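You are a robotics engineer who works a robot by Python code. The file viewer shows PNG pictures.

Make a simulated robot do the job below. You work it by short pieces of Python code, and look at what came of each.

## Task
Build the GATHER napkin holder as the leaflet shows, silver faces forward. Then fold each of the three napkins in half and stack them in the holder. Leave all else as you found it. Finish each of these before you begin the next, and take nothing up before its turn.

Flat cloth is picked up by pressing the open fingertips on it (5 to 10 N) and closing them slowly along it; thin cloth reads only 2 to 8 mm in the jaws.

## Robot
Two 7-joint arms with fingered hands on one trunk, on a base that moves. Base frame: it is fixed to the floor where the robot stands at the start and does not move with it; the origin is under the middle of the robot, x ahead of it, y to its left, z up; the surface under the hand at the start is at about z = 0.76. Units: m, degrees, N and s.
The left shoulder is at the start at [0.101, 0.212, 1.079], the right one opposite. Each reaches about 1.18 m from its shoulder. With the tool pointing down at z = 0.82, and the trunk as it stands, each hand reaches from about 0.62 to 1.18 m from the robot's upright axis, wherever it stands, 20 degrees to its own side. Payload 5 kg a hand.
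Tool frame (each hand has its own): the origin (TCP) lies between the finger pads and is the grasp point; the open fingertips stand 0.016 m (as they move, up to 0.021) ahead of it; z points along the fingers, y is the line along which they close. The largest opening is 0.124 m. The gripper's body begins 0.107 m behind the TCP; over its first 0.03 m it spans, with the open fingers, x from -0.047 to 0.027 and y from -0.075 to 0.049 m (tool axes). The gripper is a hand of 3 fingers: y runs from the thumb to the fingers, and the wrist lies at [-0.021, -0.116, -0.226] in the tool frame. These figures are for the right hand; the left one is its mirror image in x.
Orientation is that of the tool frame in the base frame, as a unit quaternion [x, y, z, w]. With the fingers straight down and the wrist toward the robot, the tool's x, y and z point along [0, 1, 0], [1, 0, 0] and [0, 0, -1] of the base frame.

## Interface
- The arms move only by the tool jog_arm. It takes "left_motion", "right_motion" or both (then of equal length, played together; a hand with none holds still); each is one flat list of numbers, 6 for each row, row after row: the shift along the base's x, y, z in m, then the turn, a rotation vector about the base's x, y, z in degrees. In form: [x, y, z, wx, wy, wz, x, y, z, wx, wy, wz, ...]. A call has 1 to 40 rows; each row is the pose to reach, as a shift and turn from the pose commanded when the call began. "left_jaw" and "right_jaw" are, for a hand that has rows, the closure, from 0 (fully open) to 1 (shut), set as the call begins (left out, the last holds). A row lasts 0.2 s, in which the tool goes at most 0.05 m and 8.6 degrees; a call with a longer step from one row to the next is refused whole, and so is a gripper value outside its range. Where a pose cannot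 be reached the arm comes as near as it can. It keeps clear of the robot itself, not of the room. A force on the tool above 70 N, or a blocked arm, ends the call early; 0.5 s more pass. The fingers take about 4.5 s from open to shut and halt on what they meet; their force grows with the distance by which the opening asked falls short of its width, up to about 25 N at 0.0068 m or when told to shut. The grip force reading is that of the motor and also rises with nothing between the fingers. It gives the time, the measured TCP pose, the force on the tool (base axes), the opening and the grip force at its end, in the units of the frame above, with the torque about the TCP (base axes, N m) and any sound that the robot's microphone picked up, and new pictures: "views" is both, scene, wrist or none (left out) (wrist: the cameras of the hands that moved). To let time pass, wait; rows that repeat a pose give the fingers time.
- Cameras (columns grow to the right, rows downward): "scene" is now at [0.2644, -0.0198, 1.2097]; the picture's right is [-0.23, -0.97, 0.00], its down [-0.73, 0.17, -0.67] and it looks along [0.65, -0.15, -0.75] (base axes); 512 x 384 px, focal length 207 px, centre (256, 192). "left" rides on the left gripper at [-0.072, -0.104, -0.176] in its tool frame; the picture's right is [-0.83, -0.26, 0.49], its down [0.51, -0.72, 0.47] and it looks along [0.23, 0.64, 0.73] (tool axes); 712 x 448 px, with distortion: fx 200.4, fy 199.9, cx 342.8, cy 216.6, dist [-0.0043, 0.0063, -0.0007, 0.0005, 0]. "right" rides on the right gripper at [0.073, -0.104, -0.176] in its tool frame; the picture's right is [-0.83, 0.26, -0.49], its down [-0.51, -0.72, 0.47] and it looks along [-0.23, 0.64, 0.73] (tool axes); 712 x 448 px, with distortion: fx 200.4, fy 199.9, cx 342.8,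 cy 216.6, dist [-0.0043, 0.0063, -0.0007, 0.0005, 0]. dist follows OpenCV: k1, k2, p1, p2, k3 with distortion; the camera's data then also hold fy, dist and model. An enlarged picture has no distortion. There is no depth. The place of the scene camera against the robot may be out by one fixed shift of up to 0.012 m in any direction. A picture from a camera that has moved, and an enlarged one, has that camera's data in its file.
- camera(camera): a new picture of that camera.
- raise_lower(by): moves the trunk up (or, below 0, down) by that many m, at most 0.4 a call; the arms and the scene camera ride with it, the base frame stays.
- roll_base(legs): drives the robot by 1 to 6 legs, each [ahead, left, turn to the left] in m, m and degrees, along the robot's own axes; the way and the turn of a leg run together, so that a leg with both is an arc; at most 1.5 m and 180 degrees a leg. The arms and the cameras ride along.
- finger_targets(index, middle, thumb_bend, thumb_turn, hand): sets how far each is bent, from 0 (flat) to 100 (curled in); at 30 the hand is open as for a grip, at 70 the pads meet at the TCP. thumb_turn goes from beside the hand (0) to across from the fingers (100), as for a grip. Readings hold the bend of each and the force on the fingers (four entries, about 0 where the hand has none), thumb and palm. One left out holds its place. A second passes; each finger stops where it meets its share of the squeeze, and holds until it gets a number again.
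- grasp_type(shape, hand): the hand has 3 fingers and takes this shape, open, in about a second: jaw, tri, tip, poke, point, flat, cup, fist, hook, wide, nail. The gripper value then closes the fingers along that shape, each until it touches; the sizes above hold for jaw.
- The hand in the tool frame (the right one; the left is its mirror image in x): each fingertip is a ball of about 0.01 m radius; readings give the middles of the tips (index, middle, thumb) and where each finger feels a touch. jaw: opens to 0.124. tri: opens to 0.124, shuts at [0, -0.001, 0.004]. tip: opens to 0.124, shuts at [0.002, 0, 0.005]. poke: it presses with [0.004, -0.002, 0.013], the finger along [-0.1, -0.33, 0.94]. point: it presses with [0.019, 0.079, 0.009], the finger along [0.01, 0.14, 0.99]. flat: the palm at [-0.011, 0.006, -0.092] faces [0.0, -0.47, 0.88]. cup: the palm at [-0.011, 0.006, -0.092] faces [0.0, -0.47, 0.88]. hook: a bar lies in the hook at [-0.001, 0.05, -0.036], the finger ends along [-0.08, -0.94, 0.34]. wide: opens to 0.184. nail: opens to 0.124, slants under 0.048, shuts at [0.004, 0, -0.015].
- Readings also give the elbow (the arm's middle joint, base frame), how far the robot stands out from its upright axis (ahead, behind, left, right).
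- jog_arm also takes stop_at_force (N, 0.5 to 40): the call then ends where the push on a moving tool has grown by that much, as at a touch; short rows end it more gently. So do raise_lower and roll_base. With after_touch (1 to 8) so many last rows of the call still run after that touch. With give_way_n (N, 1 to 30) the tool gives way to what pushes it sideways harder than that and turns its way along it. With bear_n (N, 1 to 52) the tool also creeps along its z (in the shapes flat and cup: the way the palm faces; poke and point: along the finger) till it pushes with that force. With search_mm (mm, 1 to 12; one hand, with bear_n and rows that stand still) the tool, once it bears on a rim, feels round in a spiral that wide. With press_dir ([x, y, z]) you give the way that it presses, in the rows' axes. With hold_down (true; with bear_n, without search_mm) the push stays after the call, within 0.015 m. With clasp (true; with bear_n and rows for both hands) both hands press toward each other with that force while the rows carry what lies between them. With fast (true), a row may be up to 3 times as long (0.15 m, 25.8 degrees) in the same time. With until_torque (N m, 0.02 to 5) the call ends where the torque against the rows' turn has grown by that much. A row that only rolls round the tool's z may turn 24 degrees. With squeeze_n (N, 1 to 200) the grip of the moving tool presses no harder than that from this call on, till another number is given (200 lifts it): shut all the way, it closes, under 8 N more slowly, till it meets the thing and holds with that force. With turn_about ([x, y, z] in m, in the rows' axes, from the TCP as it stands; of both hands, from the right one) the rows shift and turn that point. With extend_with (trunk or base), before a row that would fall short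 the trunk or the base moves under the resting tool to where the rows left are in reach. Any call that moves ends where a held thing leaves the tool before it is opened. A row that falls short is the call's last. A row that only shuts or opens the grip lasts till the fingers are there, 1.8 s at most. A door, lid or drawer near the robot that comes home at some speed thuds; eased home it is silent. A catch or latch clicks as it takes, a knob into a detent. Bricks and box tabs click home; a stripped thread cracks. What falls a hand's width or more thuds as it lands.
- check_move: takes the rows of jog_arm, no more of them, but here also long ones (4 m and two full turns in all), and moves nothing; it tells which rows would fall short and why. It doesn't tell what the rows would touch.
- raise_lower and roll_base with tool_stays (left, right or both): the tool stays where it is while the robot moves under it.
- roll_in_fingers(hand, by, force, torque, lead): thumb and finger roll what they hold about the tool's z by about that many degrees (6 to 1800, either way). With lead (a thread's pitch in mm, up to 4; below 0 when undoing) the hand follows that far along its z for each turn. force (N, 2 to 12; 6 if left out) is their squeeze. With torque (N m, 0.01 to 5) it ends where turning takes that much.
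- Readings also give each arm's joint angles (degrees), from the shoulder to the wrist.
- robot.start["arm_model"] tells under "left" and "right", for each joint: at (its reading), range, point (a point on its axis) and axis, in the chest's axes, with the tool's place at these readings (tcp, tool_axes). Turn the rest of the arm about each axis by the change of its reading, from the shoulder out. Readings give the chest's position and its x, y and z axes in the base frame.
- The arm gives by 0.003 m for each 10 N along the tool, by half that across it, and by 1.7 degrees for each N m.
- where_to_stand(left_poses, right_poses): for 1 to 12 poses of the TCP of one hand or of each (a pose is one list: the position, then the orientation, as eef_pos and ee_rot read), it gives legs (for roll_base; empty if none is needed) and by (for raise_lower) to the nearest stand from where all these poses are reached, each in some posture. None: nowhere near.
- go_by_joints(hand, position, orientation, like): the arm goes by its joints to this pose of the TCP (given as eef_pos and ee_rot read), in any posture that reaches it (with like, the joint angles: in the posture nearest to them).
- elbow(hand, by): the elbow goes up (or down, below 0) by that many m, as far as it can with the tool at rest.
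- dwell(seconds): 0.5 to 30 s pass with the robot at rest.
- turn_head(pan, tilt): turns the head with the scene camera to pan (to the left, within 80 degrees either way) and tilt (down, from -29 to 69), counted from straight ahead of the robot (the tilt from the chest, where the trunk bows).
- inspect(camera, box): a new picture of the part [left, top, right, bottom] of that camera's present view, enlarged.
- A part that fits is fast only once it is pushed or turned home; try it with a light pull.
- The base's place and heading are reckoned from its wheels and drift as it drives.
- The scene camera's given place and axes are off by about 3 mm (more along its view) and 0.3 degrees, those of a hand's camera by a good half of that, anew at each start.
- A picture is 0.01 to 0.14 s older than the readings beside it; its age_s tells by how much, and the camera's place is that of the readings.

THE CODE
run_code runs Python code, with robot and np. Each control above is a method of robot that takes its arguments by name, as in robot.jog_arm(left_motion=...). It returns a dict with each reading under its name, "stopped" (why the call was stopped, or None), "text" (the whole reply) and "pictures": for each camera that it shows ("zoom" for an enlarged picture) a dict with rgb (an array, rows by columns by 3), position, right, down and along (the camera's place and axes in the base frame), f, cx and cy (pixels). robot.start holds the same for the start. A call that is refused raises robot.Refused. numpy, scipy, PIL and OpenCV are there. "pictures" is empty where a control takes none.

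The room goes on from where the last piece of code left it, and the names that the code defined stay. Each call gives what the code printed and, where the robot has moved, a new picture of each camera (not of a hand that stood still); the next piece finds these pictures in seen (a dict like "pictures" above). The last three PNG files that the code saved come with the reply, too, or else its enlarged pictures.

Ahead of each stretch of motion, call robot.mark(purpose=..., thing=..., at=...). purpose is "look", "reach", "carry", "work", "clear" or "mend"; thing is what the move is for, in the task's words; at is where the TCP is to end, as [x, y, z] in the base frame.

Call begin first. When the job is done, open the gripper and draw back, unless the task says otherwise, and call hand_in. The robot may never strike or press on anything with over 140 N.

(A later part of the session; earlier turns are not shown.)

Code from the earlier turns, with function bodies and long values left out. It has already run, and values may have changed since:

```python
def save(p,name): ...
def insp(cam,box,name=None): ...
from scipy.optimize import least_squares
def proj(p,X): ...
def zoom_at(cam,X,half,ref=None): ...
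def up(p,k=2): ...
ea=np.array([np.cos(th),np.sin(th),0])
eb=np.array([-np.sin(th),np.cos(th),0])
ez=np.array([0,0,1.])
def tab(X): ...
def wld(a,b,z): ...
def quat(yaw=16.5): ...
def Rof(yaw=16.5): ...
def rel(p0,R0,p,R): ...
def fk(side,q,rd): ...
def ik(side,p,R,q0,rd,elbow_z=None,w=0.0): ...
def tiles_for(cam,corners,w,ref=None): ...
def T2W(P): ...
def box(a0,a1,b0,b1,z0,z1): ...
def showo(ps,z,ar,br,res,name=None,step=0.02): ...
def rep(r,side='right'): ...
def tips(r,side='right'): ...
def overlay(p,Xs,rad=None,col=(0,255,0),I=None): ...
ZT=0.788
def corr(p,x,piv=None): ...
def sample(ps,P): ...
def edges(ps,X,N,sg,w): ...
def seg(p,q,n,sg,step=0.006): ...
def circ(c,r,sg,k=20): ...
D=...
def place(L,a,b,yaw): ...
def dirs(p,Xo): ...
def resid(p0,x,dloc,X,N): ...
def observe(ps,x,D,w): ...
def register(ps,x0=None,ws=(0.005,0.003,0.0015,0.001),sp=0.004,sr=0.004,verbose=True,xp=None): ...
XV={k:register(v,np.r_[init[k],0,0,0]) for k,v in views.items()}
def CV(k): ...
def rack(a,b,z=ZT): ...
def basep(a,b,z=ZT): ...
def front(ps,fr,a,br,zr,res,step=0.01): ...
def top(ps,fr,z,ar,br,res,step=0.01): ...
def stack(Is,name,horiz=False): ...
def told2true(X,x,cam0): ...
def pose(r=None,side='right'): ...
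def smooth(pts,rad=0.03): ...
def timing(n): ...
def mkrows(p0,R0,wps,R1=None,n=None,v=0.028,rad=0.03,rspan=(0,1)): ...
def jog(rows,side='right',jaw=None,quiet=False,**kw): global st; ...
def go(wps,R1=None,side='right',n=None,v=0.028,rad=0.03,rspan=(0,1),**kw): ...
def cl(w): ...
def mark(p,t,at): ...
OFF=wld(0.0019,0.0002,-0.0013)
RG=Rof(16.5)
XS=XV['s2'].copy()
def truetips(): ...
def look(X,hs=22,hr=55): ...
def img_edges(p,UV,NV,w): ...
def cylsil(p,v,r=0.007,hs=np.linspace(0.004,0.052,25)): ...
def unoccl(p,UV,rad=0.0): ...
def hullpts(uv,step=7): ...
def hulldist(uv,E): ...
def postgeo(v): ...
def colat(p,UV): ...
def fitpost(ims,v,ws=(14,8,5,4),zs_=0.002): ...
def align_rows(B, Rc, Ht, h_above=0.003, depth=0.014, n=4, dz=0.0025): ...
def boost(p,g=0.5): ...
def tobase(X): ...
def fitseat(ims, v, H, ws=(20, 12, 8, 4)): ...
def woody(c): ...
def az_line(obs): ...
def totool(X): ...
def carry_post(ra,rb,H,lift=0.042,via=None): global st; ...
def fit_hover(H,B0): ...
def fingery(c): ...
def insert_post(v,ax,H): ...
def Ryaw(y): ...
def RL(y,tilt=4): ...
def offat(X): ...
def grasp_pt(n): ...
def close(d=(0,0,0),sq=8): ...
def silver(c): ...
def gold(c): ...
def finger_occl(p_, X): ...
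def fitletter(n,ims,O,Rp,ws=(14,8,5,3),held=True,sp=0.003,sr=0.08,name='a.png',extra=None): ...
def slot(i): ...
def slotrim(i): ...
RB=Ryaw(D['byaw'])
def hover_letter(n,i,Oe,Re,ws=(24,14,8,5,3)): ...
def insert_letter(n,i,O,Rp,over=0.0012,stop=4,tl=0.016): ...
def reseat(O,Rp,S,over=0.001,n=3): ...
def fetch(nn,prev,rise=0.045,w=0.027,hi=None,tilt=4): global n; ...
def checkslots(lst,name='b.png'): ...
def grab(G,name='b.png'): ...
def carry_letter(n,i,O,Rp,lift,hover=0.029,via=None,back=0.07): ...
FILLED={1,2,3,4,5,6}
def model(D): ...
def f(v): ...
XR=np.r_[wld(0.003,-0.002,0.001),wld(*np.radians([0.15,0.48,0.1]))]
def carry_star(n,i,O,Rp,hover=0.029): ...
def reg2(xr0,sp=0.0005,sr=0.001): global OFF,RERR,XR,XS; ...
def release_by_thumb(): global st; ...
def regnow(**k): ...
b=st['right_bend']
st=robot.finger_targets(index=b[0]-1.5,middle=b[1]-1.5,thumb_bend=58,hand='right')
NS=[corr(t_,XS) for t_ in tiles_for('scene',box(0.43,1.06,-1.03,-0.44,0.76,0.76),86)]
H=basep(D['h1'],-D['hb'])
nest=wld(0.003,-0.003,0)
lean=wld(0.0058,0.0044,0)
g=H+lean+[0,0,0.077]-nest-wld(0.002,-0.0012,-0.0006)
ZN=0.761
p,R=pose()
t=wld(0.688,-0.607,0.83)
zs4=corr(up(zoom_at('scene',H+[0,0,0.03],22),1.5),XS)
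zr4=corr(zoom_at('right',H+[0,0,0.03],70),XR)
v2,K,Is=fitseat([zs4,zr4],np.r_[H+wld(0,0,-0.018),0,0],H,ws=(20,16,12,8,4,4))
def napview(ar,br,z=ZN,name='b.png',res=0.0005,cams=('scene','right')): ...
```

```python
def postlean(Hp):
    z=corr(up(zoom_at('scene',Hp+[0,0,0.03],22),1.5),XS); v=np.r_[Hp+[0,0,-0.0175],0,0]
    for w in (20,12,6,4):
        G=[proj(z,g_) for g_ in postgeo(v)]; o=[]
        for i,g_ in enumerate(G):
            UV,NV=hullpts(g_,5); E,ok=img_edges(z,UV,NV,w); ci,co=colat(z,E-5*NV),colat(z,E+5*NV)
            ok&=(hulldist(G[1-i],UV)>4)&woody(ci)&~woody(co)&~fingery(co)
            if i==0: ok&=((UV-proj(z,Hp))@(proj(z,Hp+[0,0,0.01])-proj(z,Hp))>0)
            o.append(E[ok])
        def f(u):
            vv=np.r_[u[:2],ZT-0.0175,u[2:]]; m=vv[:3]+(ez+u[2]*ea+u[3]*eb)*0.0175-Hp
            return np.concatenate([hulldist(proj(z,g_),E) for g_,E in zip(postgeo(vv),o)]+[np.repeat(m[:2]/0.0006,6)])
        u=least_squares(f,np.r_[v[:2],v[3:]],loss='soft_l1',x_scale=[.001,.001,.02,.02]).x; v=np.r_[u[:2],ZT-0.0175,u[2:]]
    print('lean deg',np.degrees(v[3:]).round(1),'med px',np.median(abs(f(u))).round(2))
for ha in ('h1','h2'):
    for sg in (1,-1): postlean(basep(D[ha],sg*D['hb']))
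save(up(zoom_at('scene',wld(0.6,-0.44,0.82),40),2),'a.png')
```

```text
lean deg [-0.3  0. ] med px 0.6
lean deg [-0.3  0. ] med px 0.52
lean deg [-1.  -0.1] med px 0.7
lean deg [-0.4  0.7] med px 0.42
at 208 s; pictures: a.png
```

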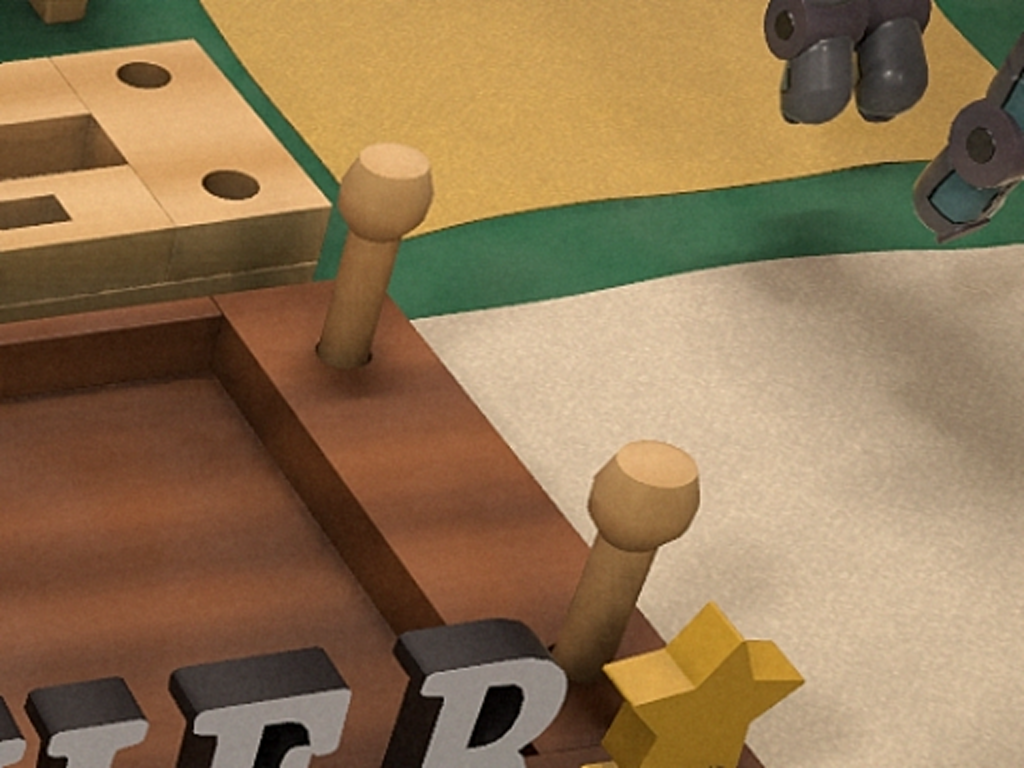

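```python
def pinch(T,R1=None,force=7,sq=None,side='right',off=None):
    off=OFF if off is None else off
    p,R=pose(st,side); t=np.r_[T[:2],T[2]+0.019]-off
    go([t+[0,0,0.02],t] if p[2]-t[2]>0.03 else [t],R1,side=side,rad=0.018,v=0.014,quiet=True)
    jog(np.zeros((4,6)),side,bear_n=force,press_dir=[0,0,-1]); print(st[side+'_finger forces'],st[side+'_fingertips'])
def shut(force=7,sq=6,side='right',n=9):
    jog(np.zeros((n,6)),side,jaw=1.0,bear_n=force,press_dir=[0,0,-1],squeeze_n=sq); print(st[side+'_fingertips'],st.get(side+'_touch'))
pinch(wld(0.690,-0.605,ZN))
shut()
zs,zr=look(pose()[0]-[0,0,0.012],hs=36,hr=90); stack([zs['rgb'],zr['rgb']],'a.png',True)
```

```text
t 209.9 stop None | tcp [ 0.6877 -0.6035  0.7808] rot [ 0.2 -2.3 -0.2] | F [-0.5 -0.5  6.3] w 0.0365 g 0.0 [0.1, 0.1, 0.1, 0.1, 6.2, 0.1]
    right joints allow a turn about the tool's z of [180.0, -120.0]
[0.1, 0.1, 0.1, 0.1, 6.2, 0.1] [[0.0091, 0.0282, 0.0049], [-0.0164, 0.0278, 0.0053], [0.0, -0.0289, 0.0036]]
t 213.3 stop None | tcp [ 0.6871 -0.6031  0.7815] rot [ 0.2 -2.4 -0.2] | F [-1.7  1.2  5.8] w 0.0 g 6.1 [0.1, 0.1, 0.0, 0.0, 0.0, 0.1]
    right joints allow a turn about the tool's z of [180.0, -120.0]
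[[0.0088, 0.002, 0.0044], [-0.0163, 0.0016, 0.0038], [-0.0013, -0.0111, 0.0055]] None
at 213 s; pictures: scene, right, a.png
```

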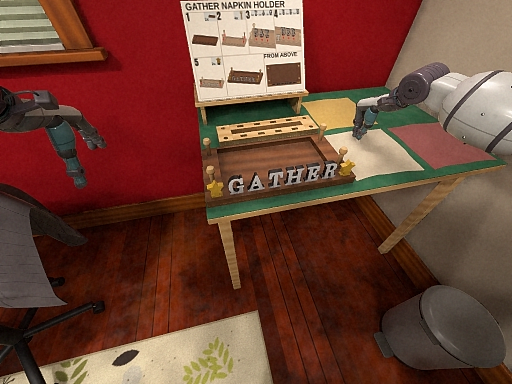

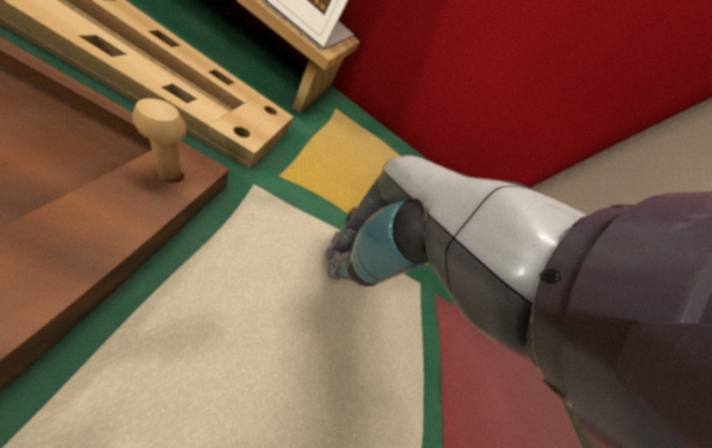

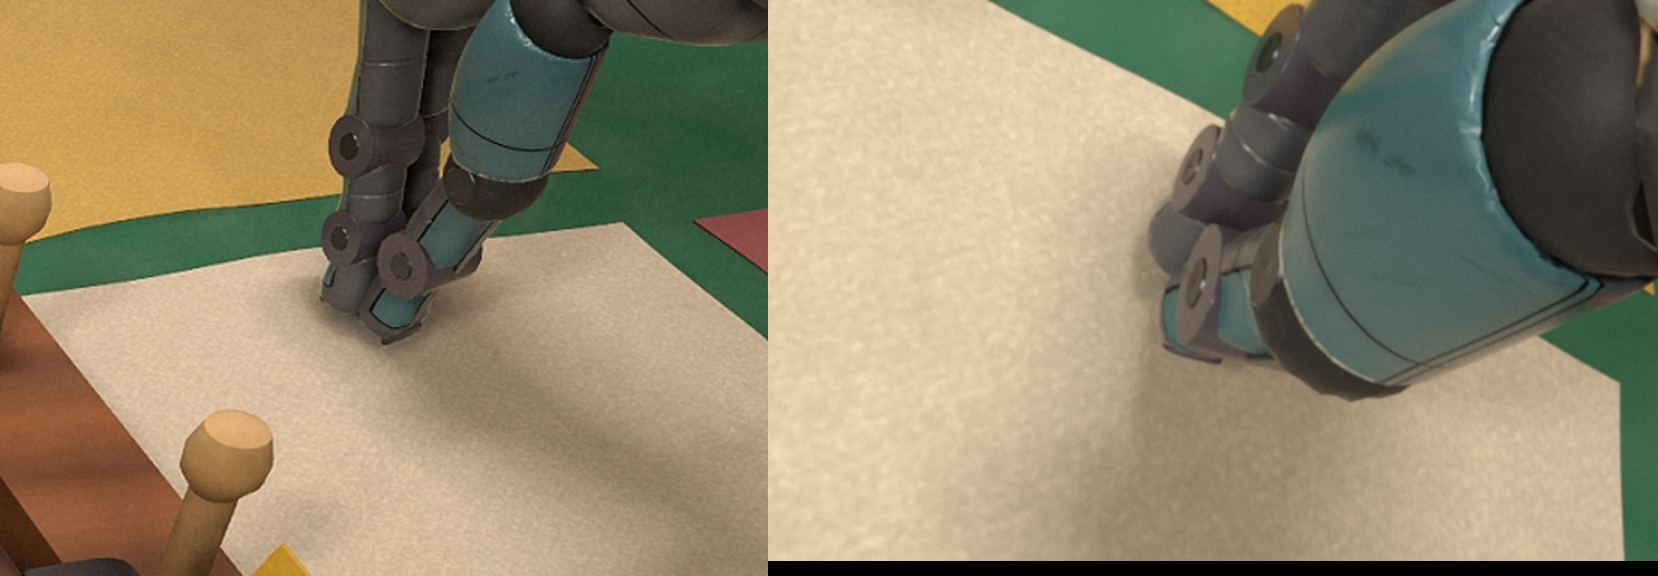

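```python
regnow(); napview((0.43,0.80),(-0.80,-0.42))
print(st['right_ft_torque'])
Z1=corr(up(zoom_at('scene',pose()[0]-[0,0,0.008],14),2),XS); save(Z1,'a.png')
```

```text
n 168 med mm 0.01 shift [ 0.0029 -0.0019 -0.0003] rot [0.3  0.36 0.12]
true tcp [ 0.6891 -0.6039  0.7802] OFF [ 0.0019 -0.0008 -0.0013]
n 443 med mm 0.09 shift [ 0.0041 -0.002   0.0033] rot [-0.11 -0.06 -0.12]
[-0.01, 0.16, 0.0]
at 218 s; pictures: b.png, a.png
```

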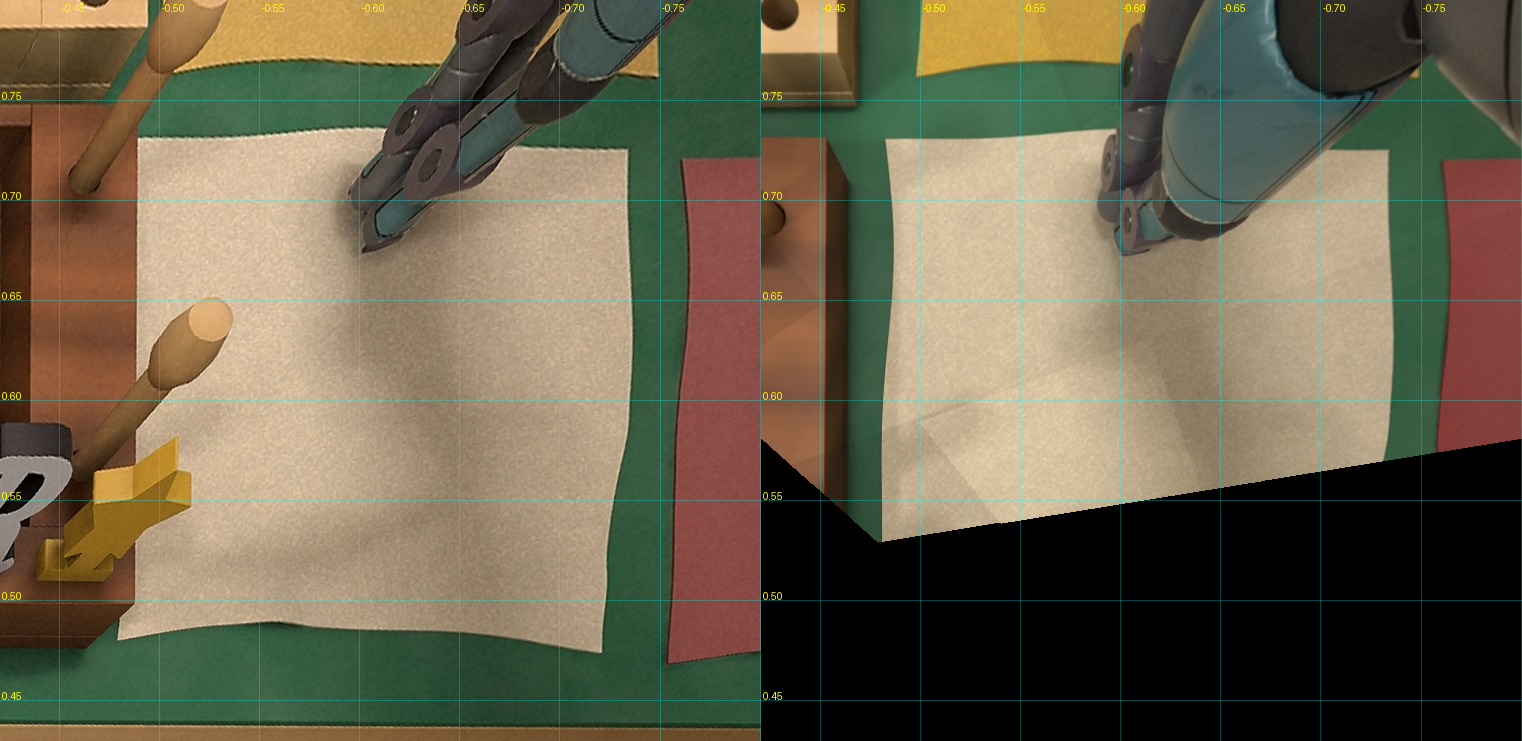

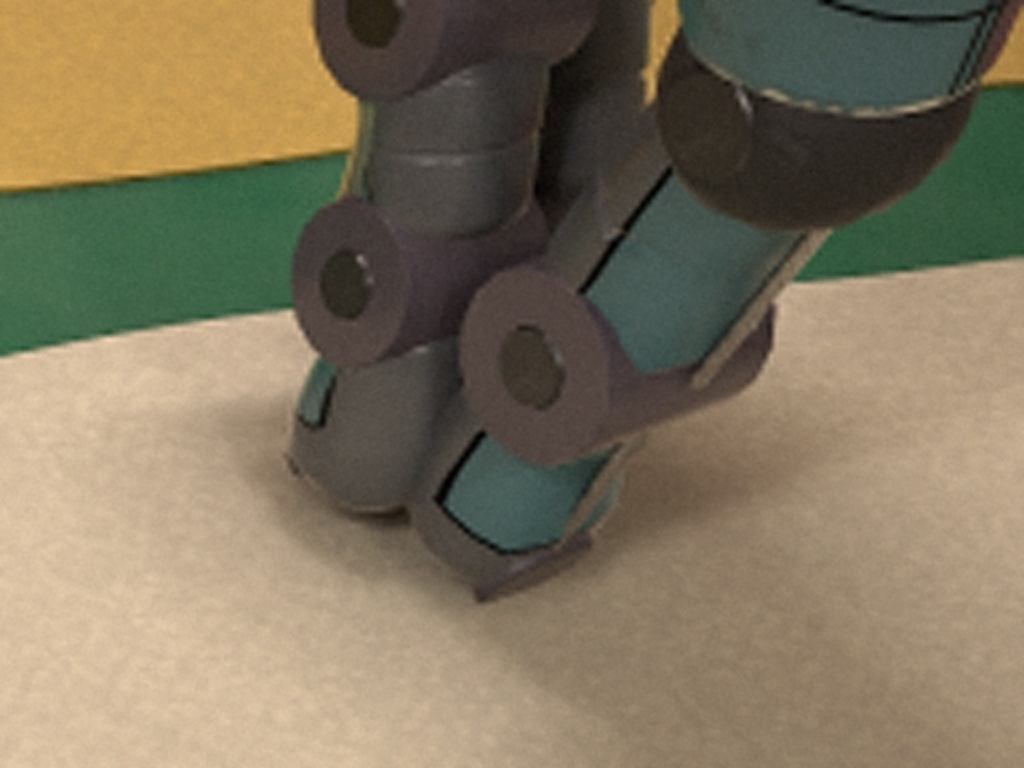

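```python
mark('mend','cream napkin',wld(0.696,-0.605,0.778))
p,R=pose(); t=wld(0.696,-0.604,0.785)-OFF
rows=mkrows(p-[0,0,0.004],R,[p+[0,0,0.008],t+[0,0,0.003],t],RL(0,-2),n=7,rad=0.004)
jog(rows[:2],quiet=True); 
p,R=pose(); go([t+[0,0,0.002],t],RL(0,-2),n=7,jaw=cl(0.040),squeeze_n=200)
jog(np.zeros((5,6)),bear_n=8,press_dir=[0,0,-1]); print(st['right_finger forces'],st['right_fingertips'],st.get('right_touch'),tab(st['right_ft_torque']))
```

```text
t 220.5 stop None | tcp [ 0.6943 -0.6029  0.7866] rot [-0.2  2.2  0.2] | F [-0.1  0.   0.4] w 0.0393 g 0.1 [0.1, 0.0, 0.0, 0.0, 0.0, 0.0]
    right joints allow a turn about the tool's z of [160.0, -100.0]
t 221.7 stop None | tcp [ 0.6952 -0.6032  0.781 ] rot [-0.1  1.5  0. ] | F [ 0.2 -1.6  7.7] w 0.039 g 0.0 [0.0, 0.0, 0.1, 0.1, 0.0, 0.1]
    right joints allow a turn about the tool's z of [160.0, -100.0]
[0.0, 0.0, 0.1, 0.1, 0.0, 0.1] [[0.0097, 0.0289, 0.0041], [-0.0157, 0.0303, 0.0053], [0.0001, -0.0311, 0.0035]] None [ 0.0899 -0.2248 -0.02  ]
at 222 s; pictures: scene, right
```

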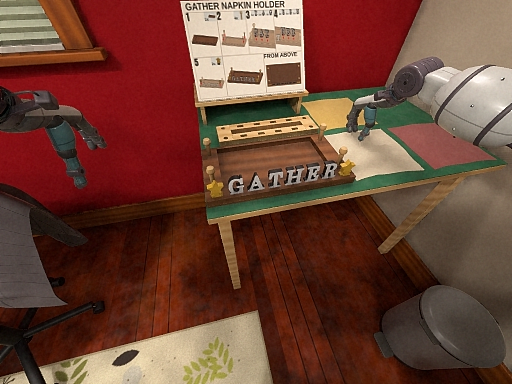

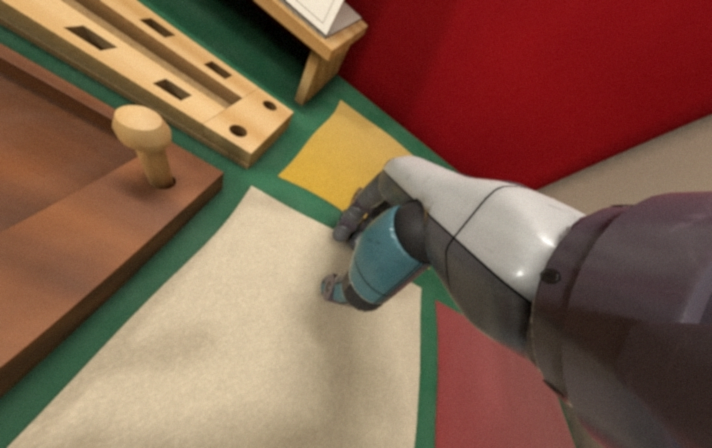

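```python
rv=-1.6*eb
jog([np.r_[0,0,0,rv*u] for u in (0.5,1,1,1)],bear_n=9,press_dir=[0,0,-1]); print(st['right_finger forces'],st['right_fingertips'],st.get('right_touch'),tab(st['right_ft_torque']))
Z1=corr(up(zoom_at('scene',pose()[0]-[0,0,0.008],18),2),XS); save(Z1,'a.png')
```

```text
t 222.7 stop None | tcp [ 0.6944 -0.6032  0.7802] rot [-0.1  0.2  0. ] | F [-0.2 -0.6  8. ] w 0.0403 g 0.1 [0.0, 0.0, 0.0, 0.1, 0.0, 0.0]
    right joints allow a turn about the tool's z of [170.0, -100.0]
[0.0, 0.0, 0.0, 0.1, 0.0, 0.0] [[0.0097, 0.0289, 0.0041], [-0.0157, 0.0303, 0.0053], [0.0001, -0.0311, 0.0035]] None [ 0.0927 -0.2152  0.    ]
at 223 s; pictures: scene, a.png
```

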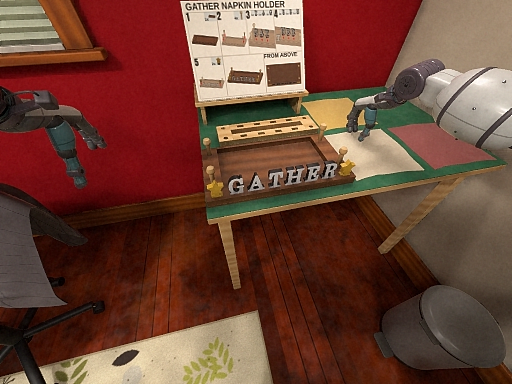

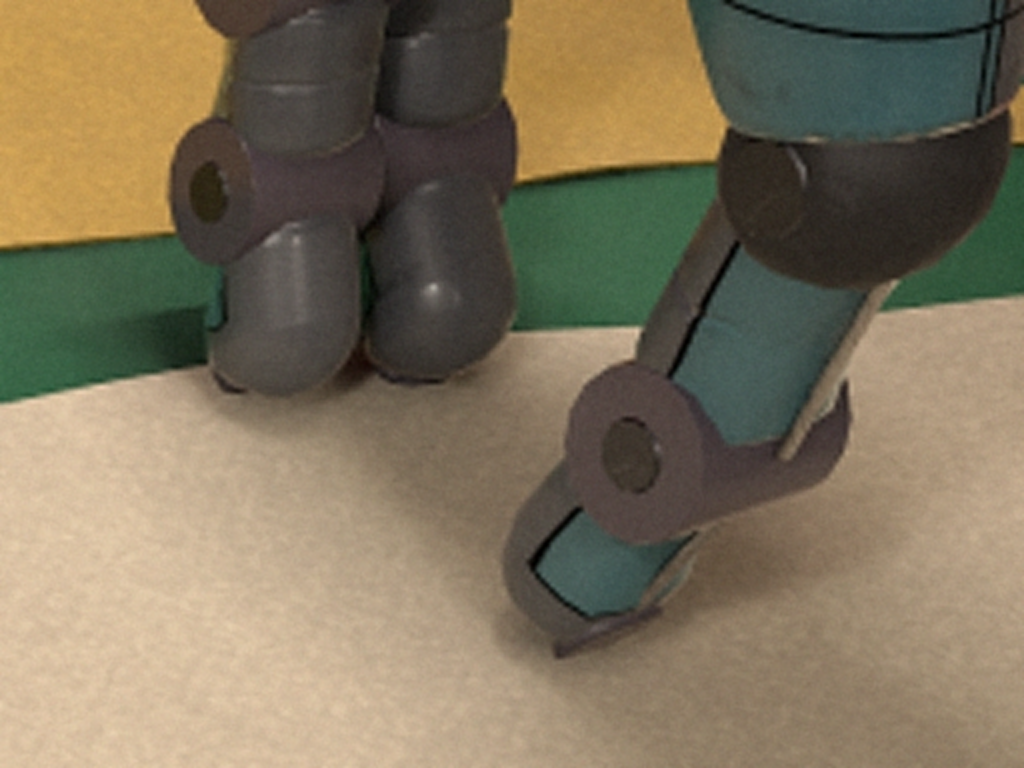

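```python
rv=-1.2*eb
jog([np.r_[0,0,0,rv*u] for u in (0.5,1,1)],bear_n=9,press_dir=[0,0,-1]); print(st['right_finger forces'],st['right_fingertips'],st.get('right_touch'),tab(st['right_ft_torque']))
```

```text
t 223.7 stop None | tcp [ 0.6942 -0.603   0.7802] rot [-0.1 -0.8  0.3] | F [-1.6 -0.9  9.5] w 0.0398 g 0.1 [0.0, 0.0, 0.1, 0.1, 6.4, 0.1]
    right joints allow a turn about the tool's z of [170.0, -100.0]
[0.0, 0.0, 0.1, 0.1, 6.4, 0.1] [[0.0078, 0.0288, 0.0048], [-0.0157, 0.0303, 0.0053], [0.0001, -0.0309, 0.0029]] [None, None, [0.005, -0.0346, 0.016]] [0.0483 0.163  0.02  ]
at 224 s; pictures: scene
```

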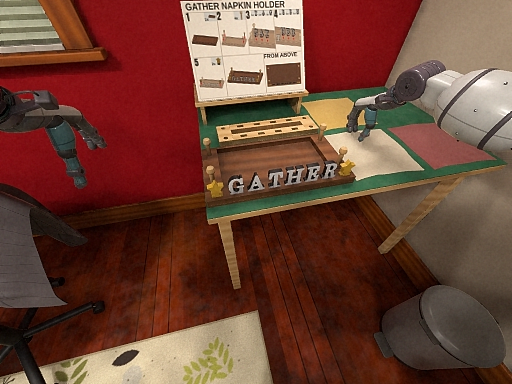

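```python
mark('work','cream napkin',pose()[0])
jog([np.r_[0,0,0,eb*u] for u in (0.25,0.35,0.5,0.7,0.9,1.1,1.3,1.5,1.5)],jaw=1.0,bear_n=9,press_dir=[0,0,-1],squeeze_n=200)
print(st['right_finger forces'],st['right_fingertips'],st.get('right_touch'),tab(st['right_ft_torque']))
zs,zr=look(pose()[0]-[0,0,0.012],hs=30,hr=90); stack([zs['rgb'],zr['rgb']],'a.png',True)
```

```text
t 226.0 stop None | tcp [ 0.6954 -0.6033  0.778 ] rot [-0.2  0.6  0. ] | F [ 2.5 -0.5  5.6] w 0.0103 g 24.7 [0.0, 0.0, 0.0, 0.0, 0.0, 0.1]
    right joints allow a turn about the tool's z of [170.0, -100.0]
[0.0, 0.0, 0.0, 0.0, 0.0, 0.1] [[0.0096, 0.0161, 0.0036], [-0.0139, -0.0016, 0.0016], [0.002, -0.0041, -0.0018]] None [ 0.0483 -0.1186 -0.01  ]
at 226 s; pictures: scene, right, a.png
```

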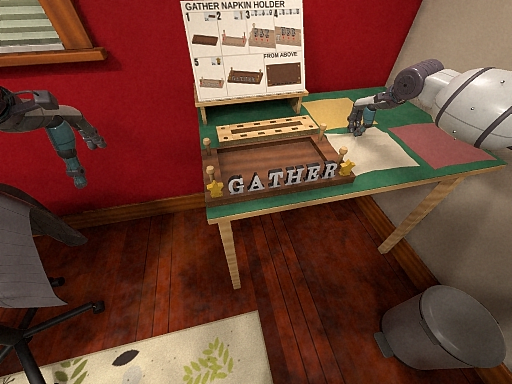

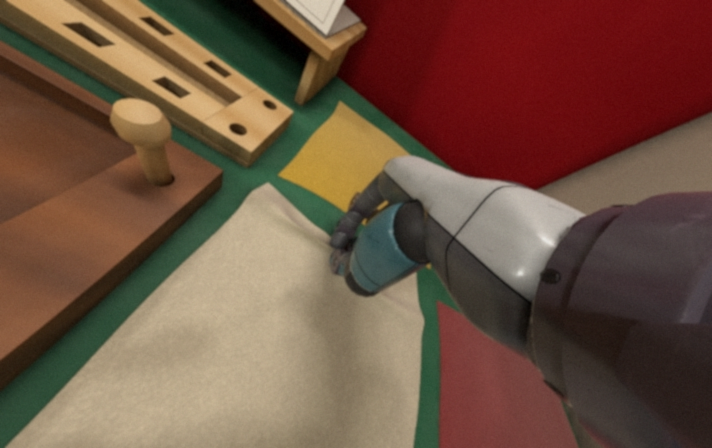

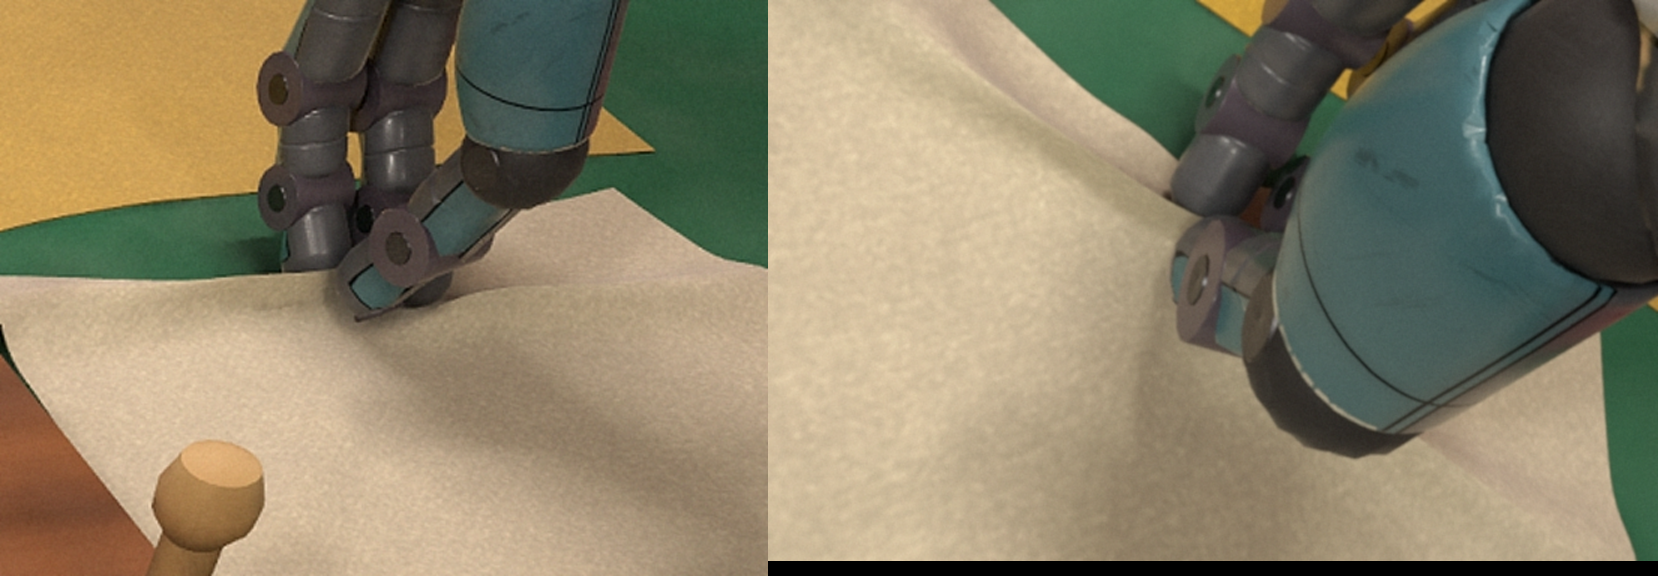

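```python
p,R=pose(); mark('work','cream napkin',wld(0.55,-0.603,0.785))
go([p+wld(-0.005,0,0.04),p+wld(-0.05,0,0.085)],n=10,rad=0.03)
print(st['right_fingertips'])
save(corr(up(zoom_at('scene',wld(0.62,-0.6,0.79),60),2),XS),'a.png')
```

```text
t 228.6 stop None | tcp [ 0.6443 -0.6033  0.8603] rot [-0.3  0.9  0.1] | F [-0.2 -0.4  0.2] w 0.003 g 25.0 [0.0, 0.0, 0.0, 0.0, 0.0, 0.1]
    right joints allow a turn about the tool's z of [170.0, -160.0]
[[0.0081, 0.0149, 0.0037], [-0.0152, -0.0032, 0.0023], [0.0017, -0.0029, -0.0002]]
at 229 s; pictures: scene, right, a.png
```

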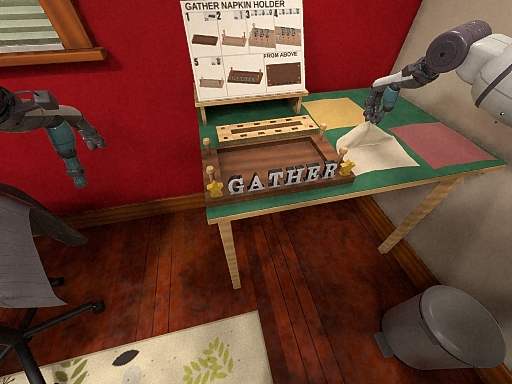

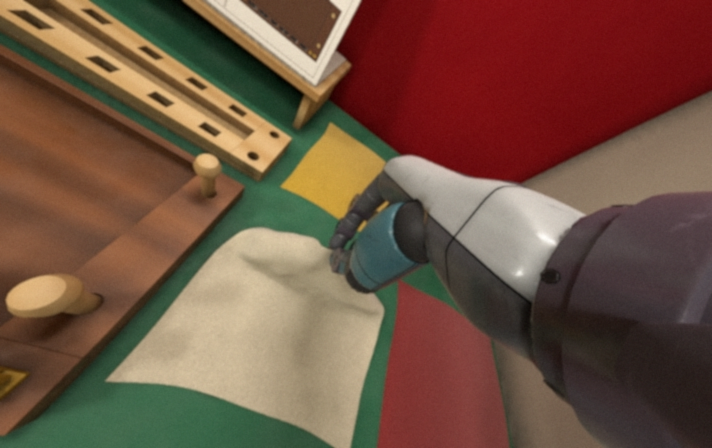

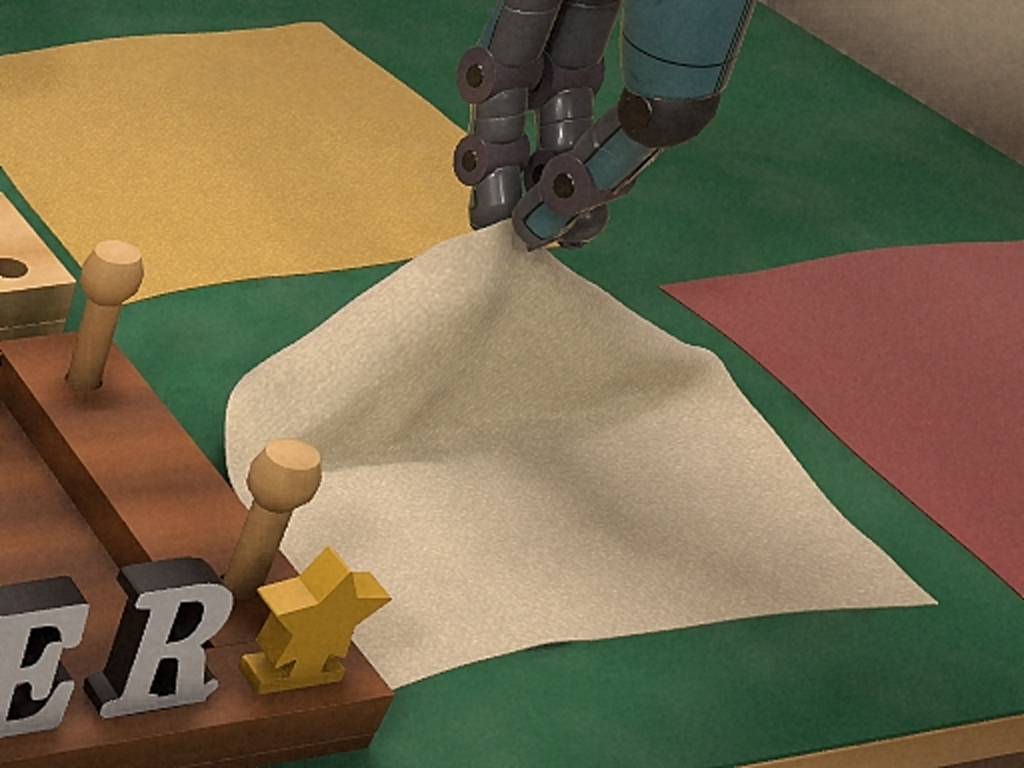

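```python
a_=corr(up(zoom_at('right',wld(0.66,-0.58,0.79),130),1.6),XR); save(a_,'a.png')
napview((0.43,0.80),(-0.80,-0.42))
print(st['trunk travel left (down, up)'],st['stands out'],st['right_joint angles'],st['right_elbow'])
```

```text
[-0.267, 0.296] [0.86, 0.3, 0.66, 0.74] [100.6, 73.4, -56.3, 92.2, 72.4, -64.4, 17.6] [0.2999, -0.652, 1.024]
at 232 s; pictures: a.png, b.png
```

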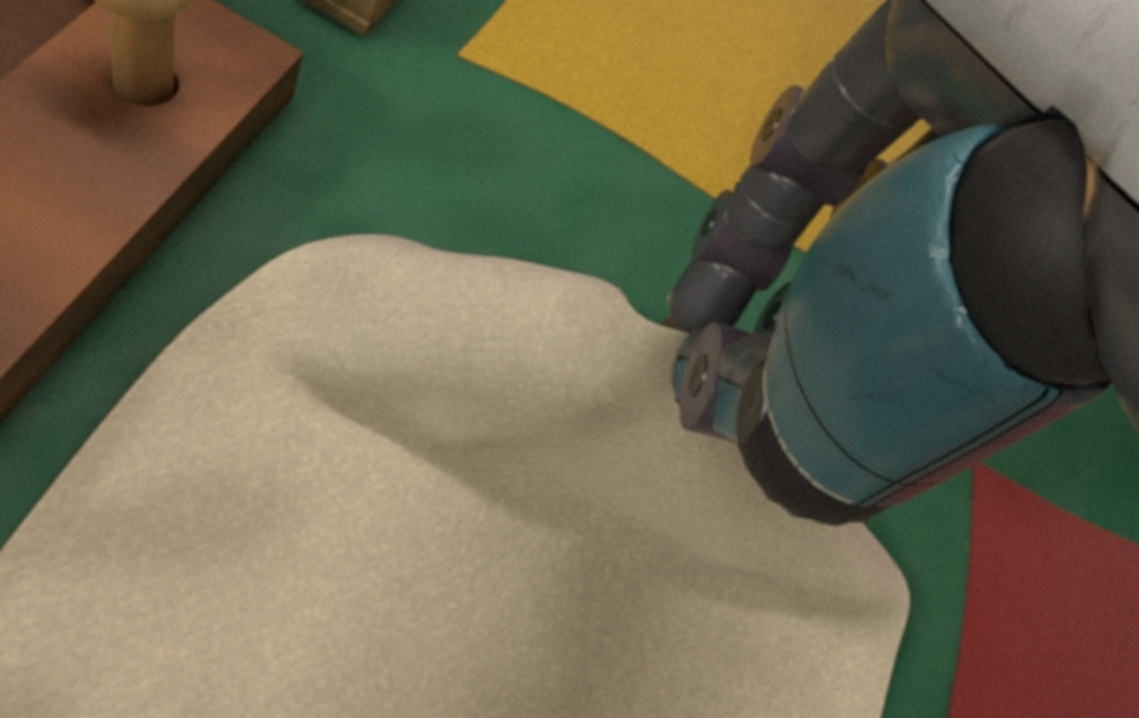

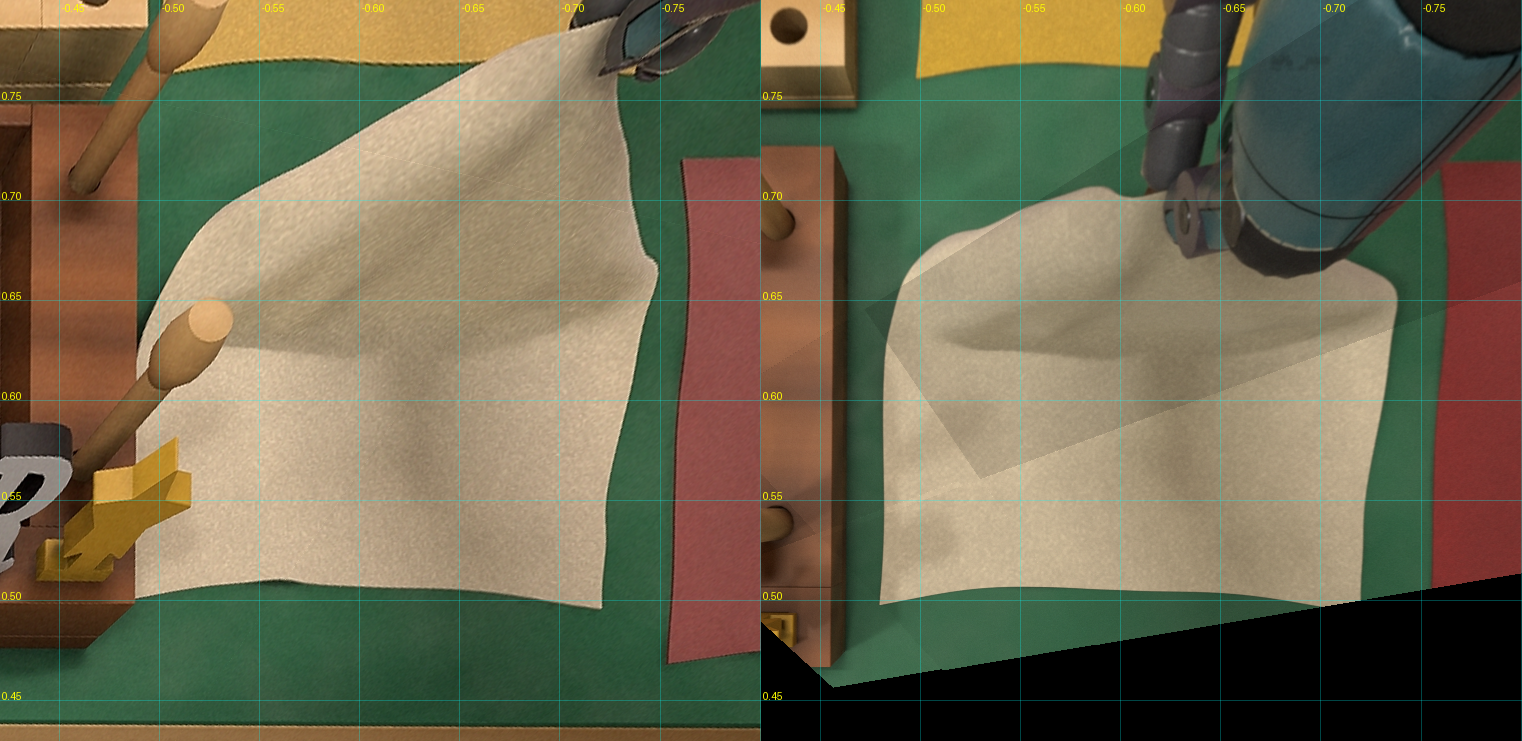

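```python
from PIL import Image
ps={}
for c in ['scene','right','left']:
    r=robot.camera(camera=c)
    ps[c]=r['pictures'][c]
    im=Image.fromarray(ps[c]['rgb'])
    im=im.resize((im.width*2,im.height*2),Image.LANCZOS)
    im.save(f'cur_{c}.png')
print(r['text'])
```

```text
taken
at 236 s; pictures: cur_scene.png, cur_right.png, cur_left.png
```

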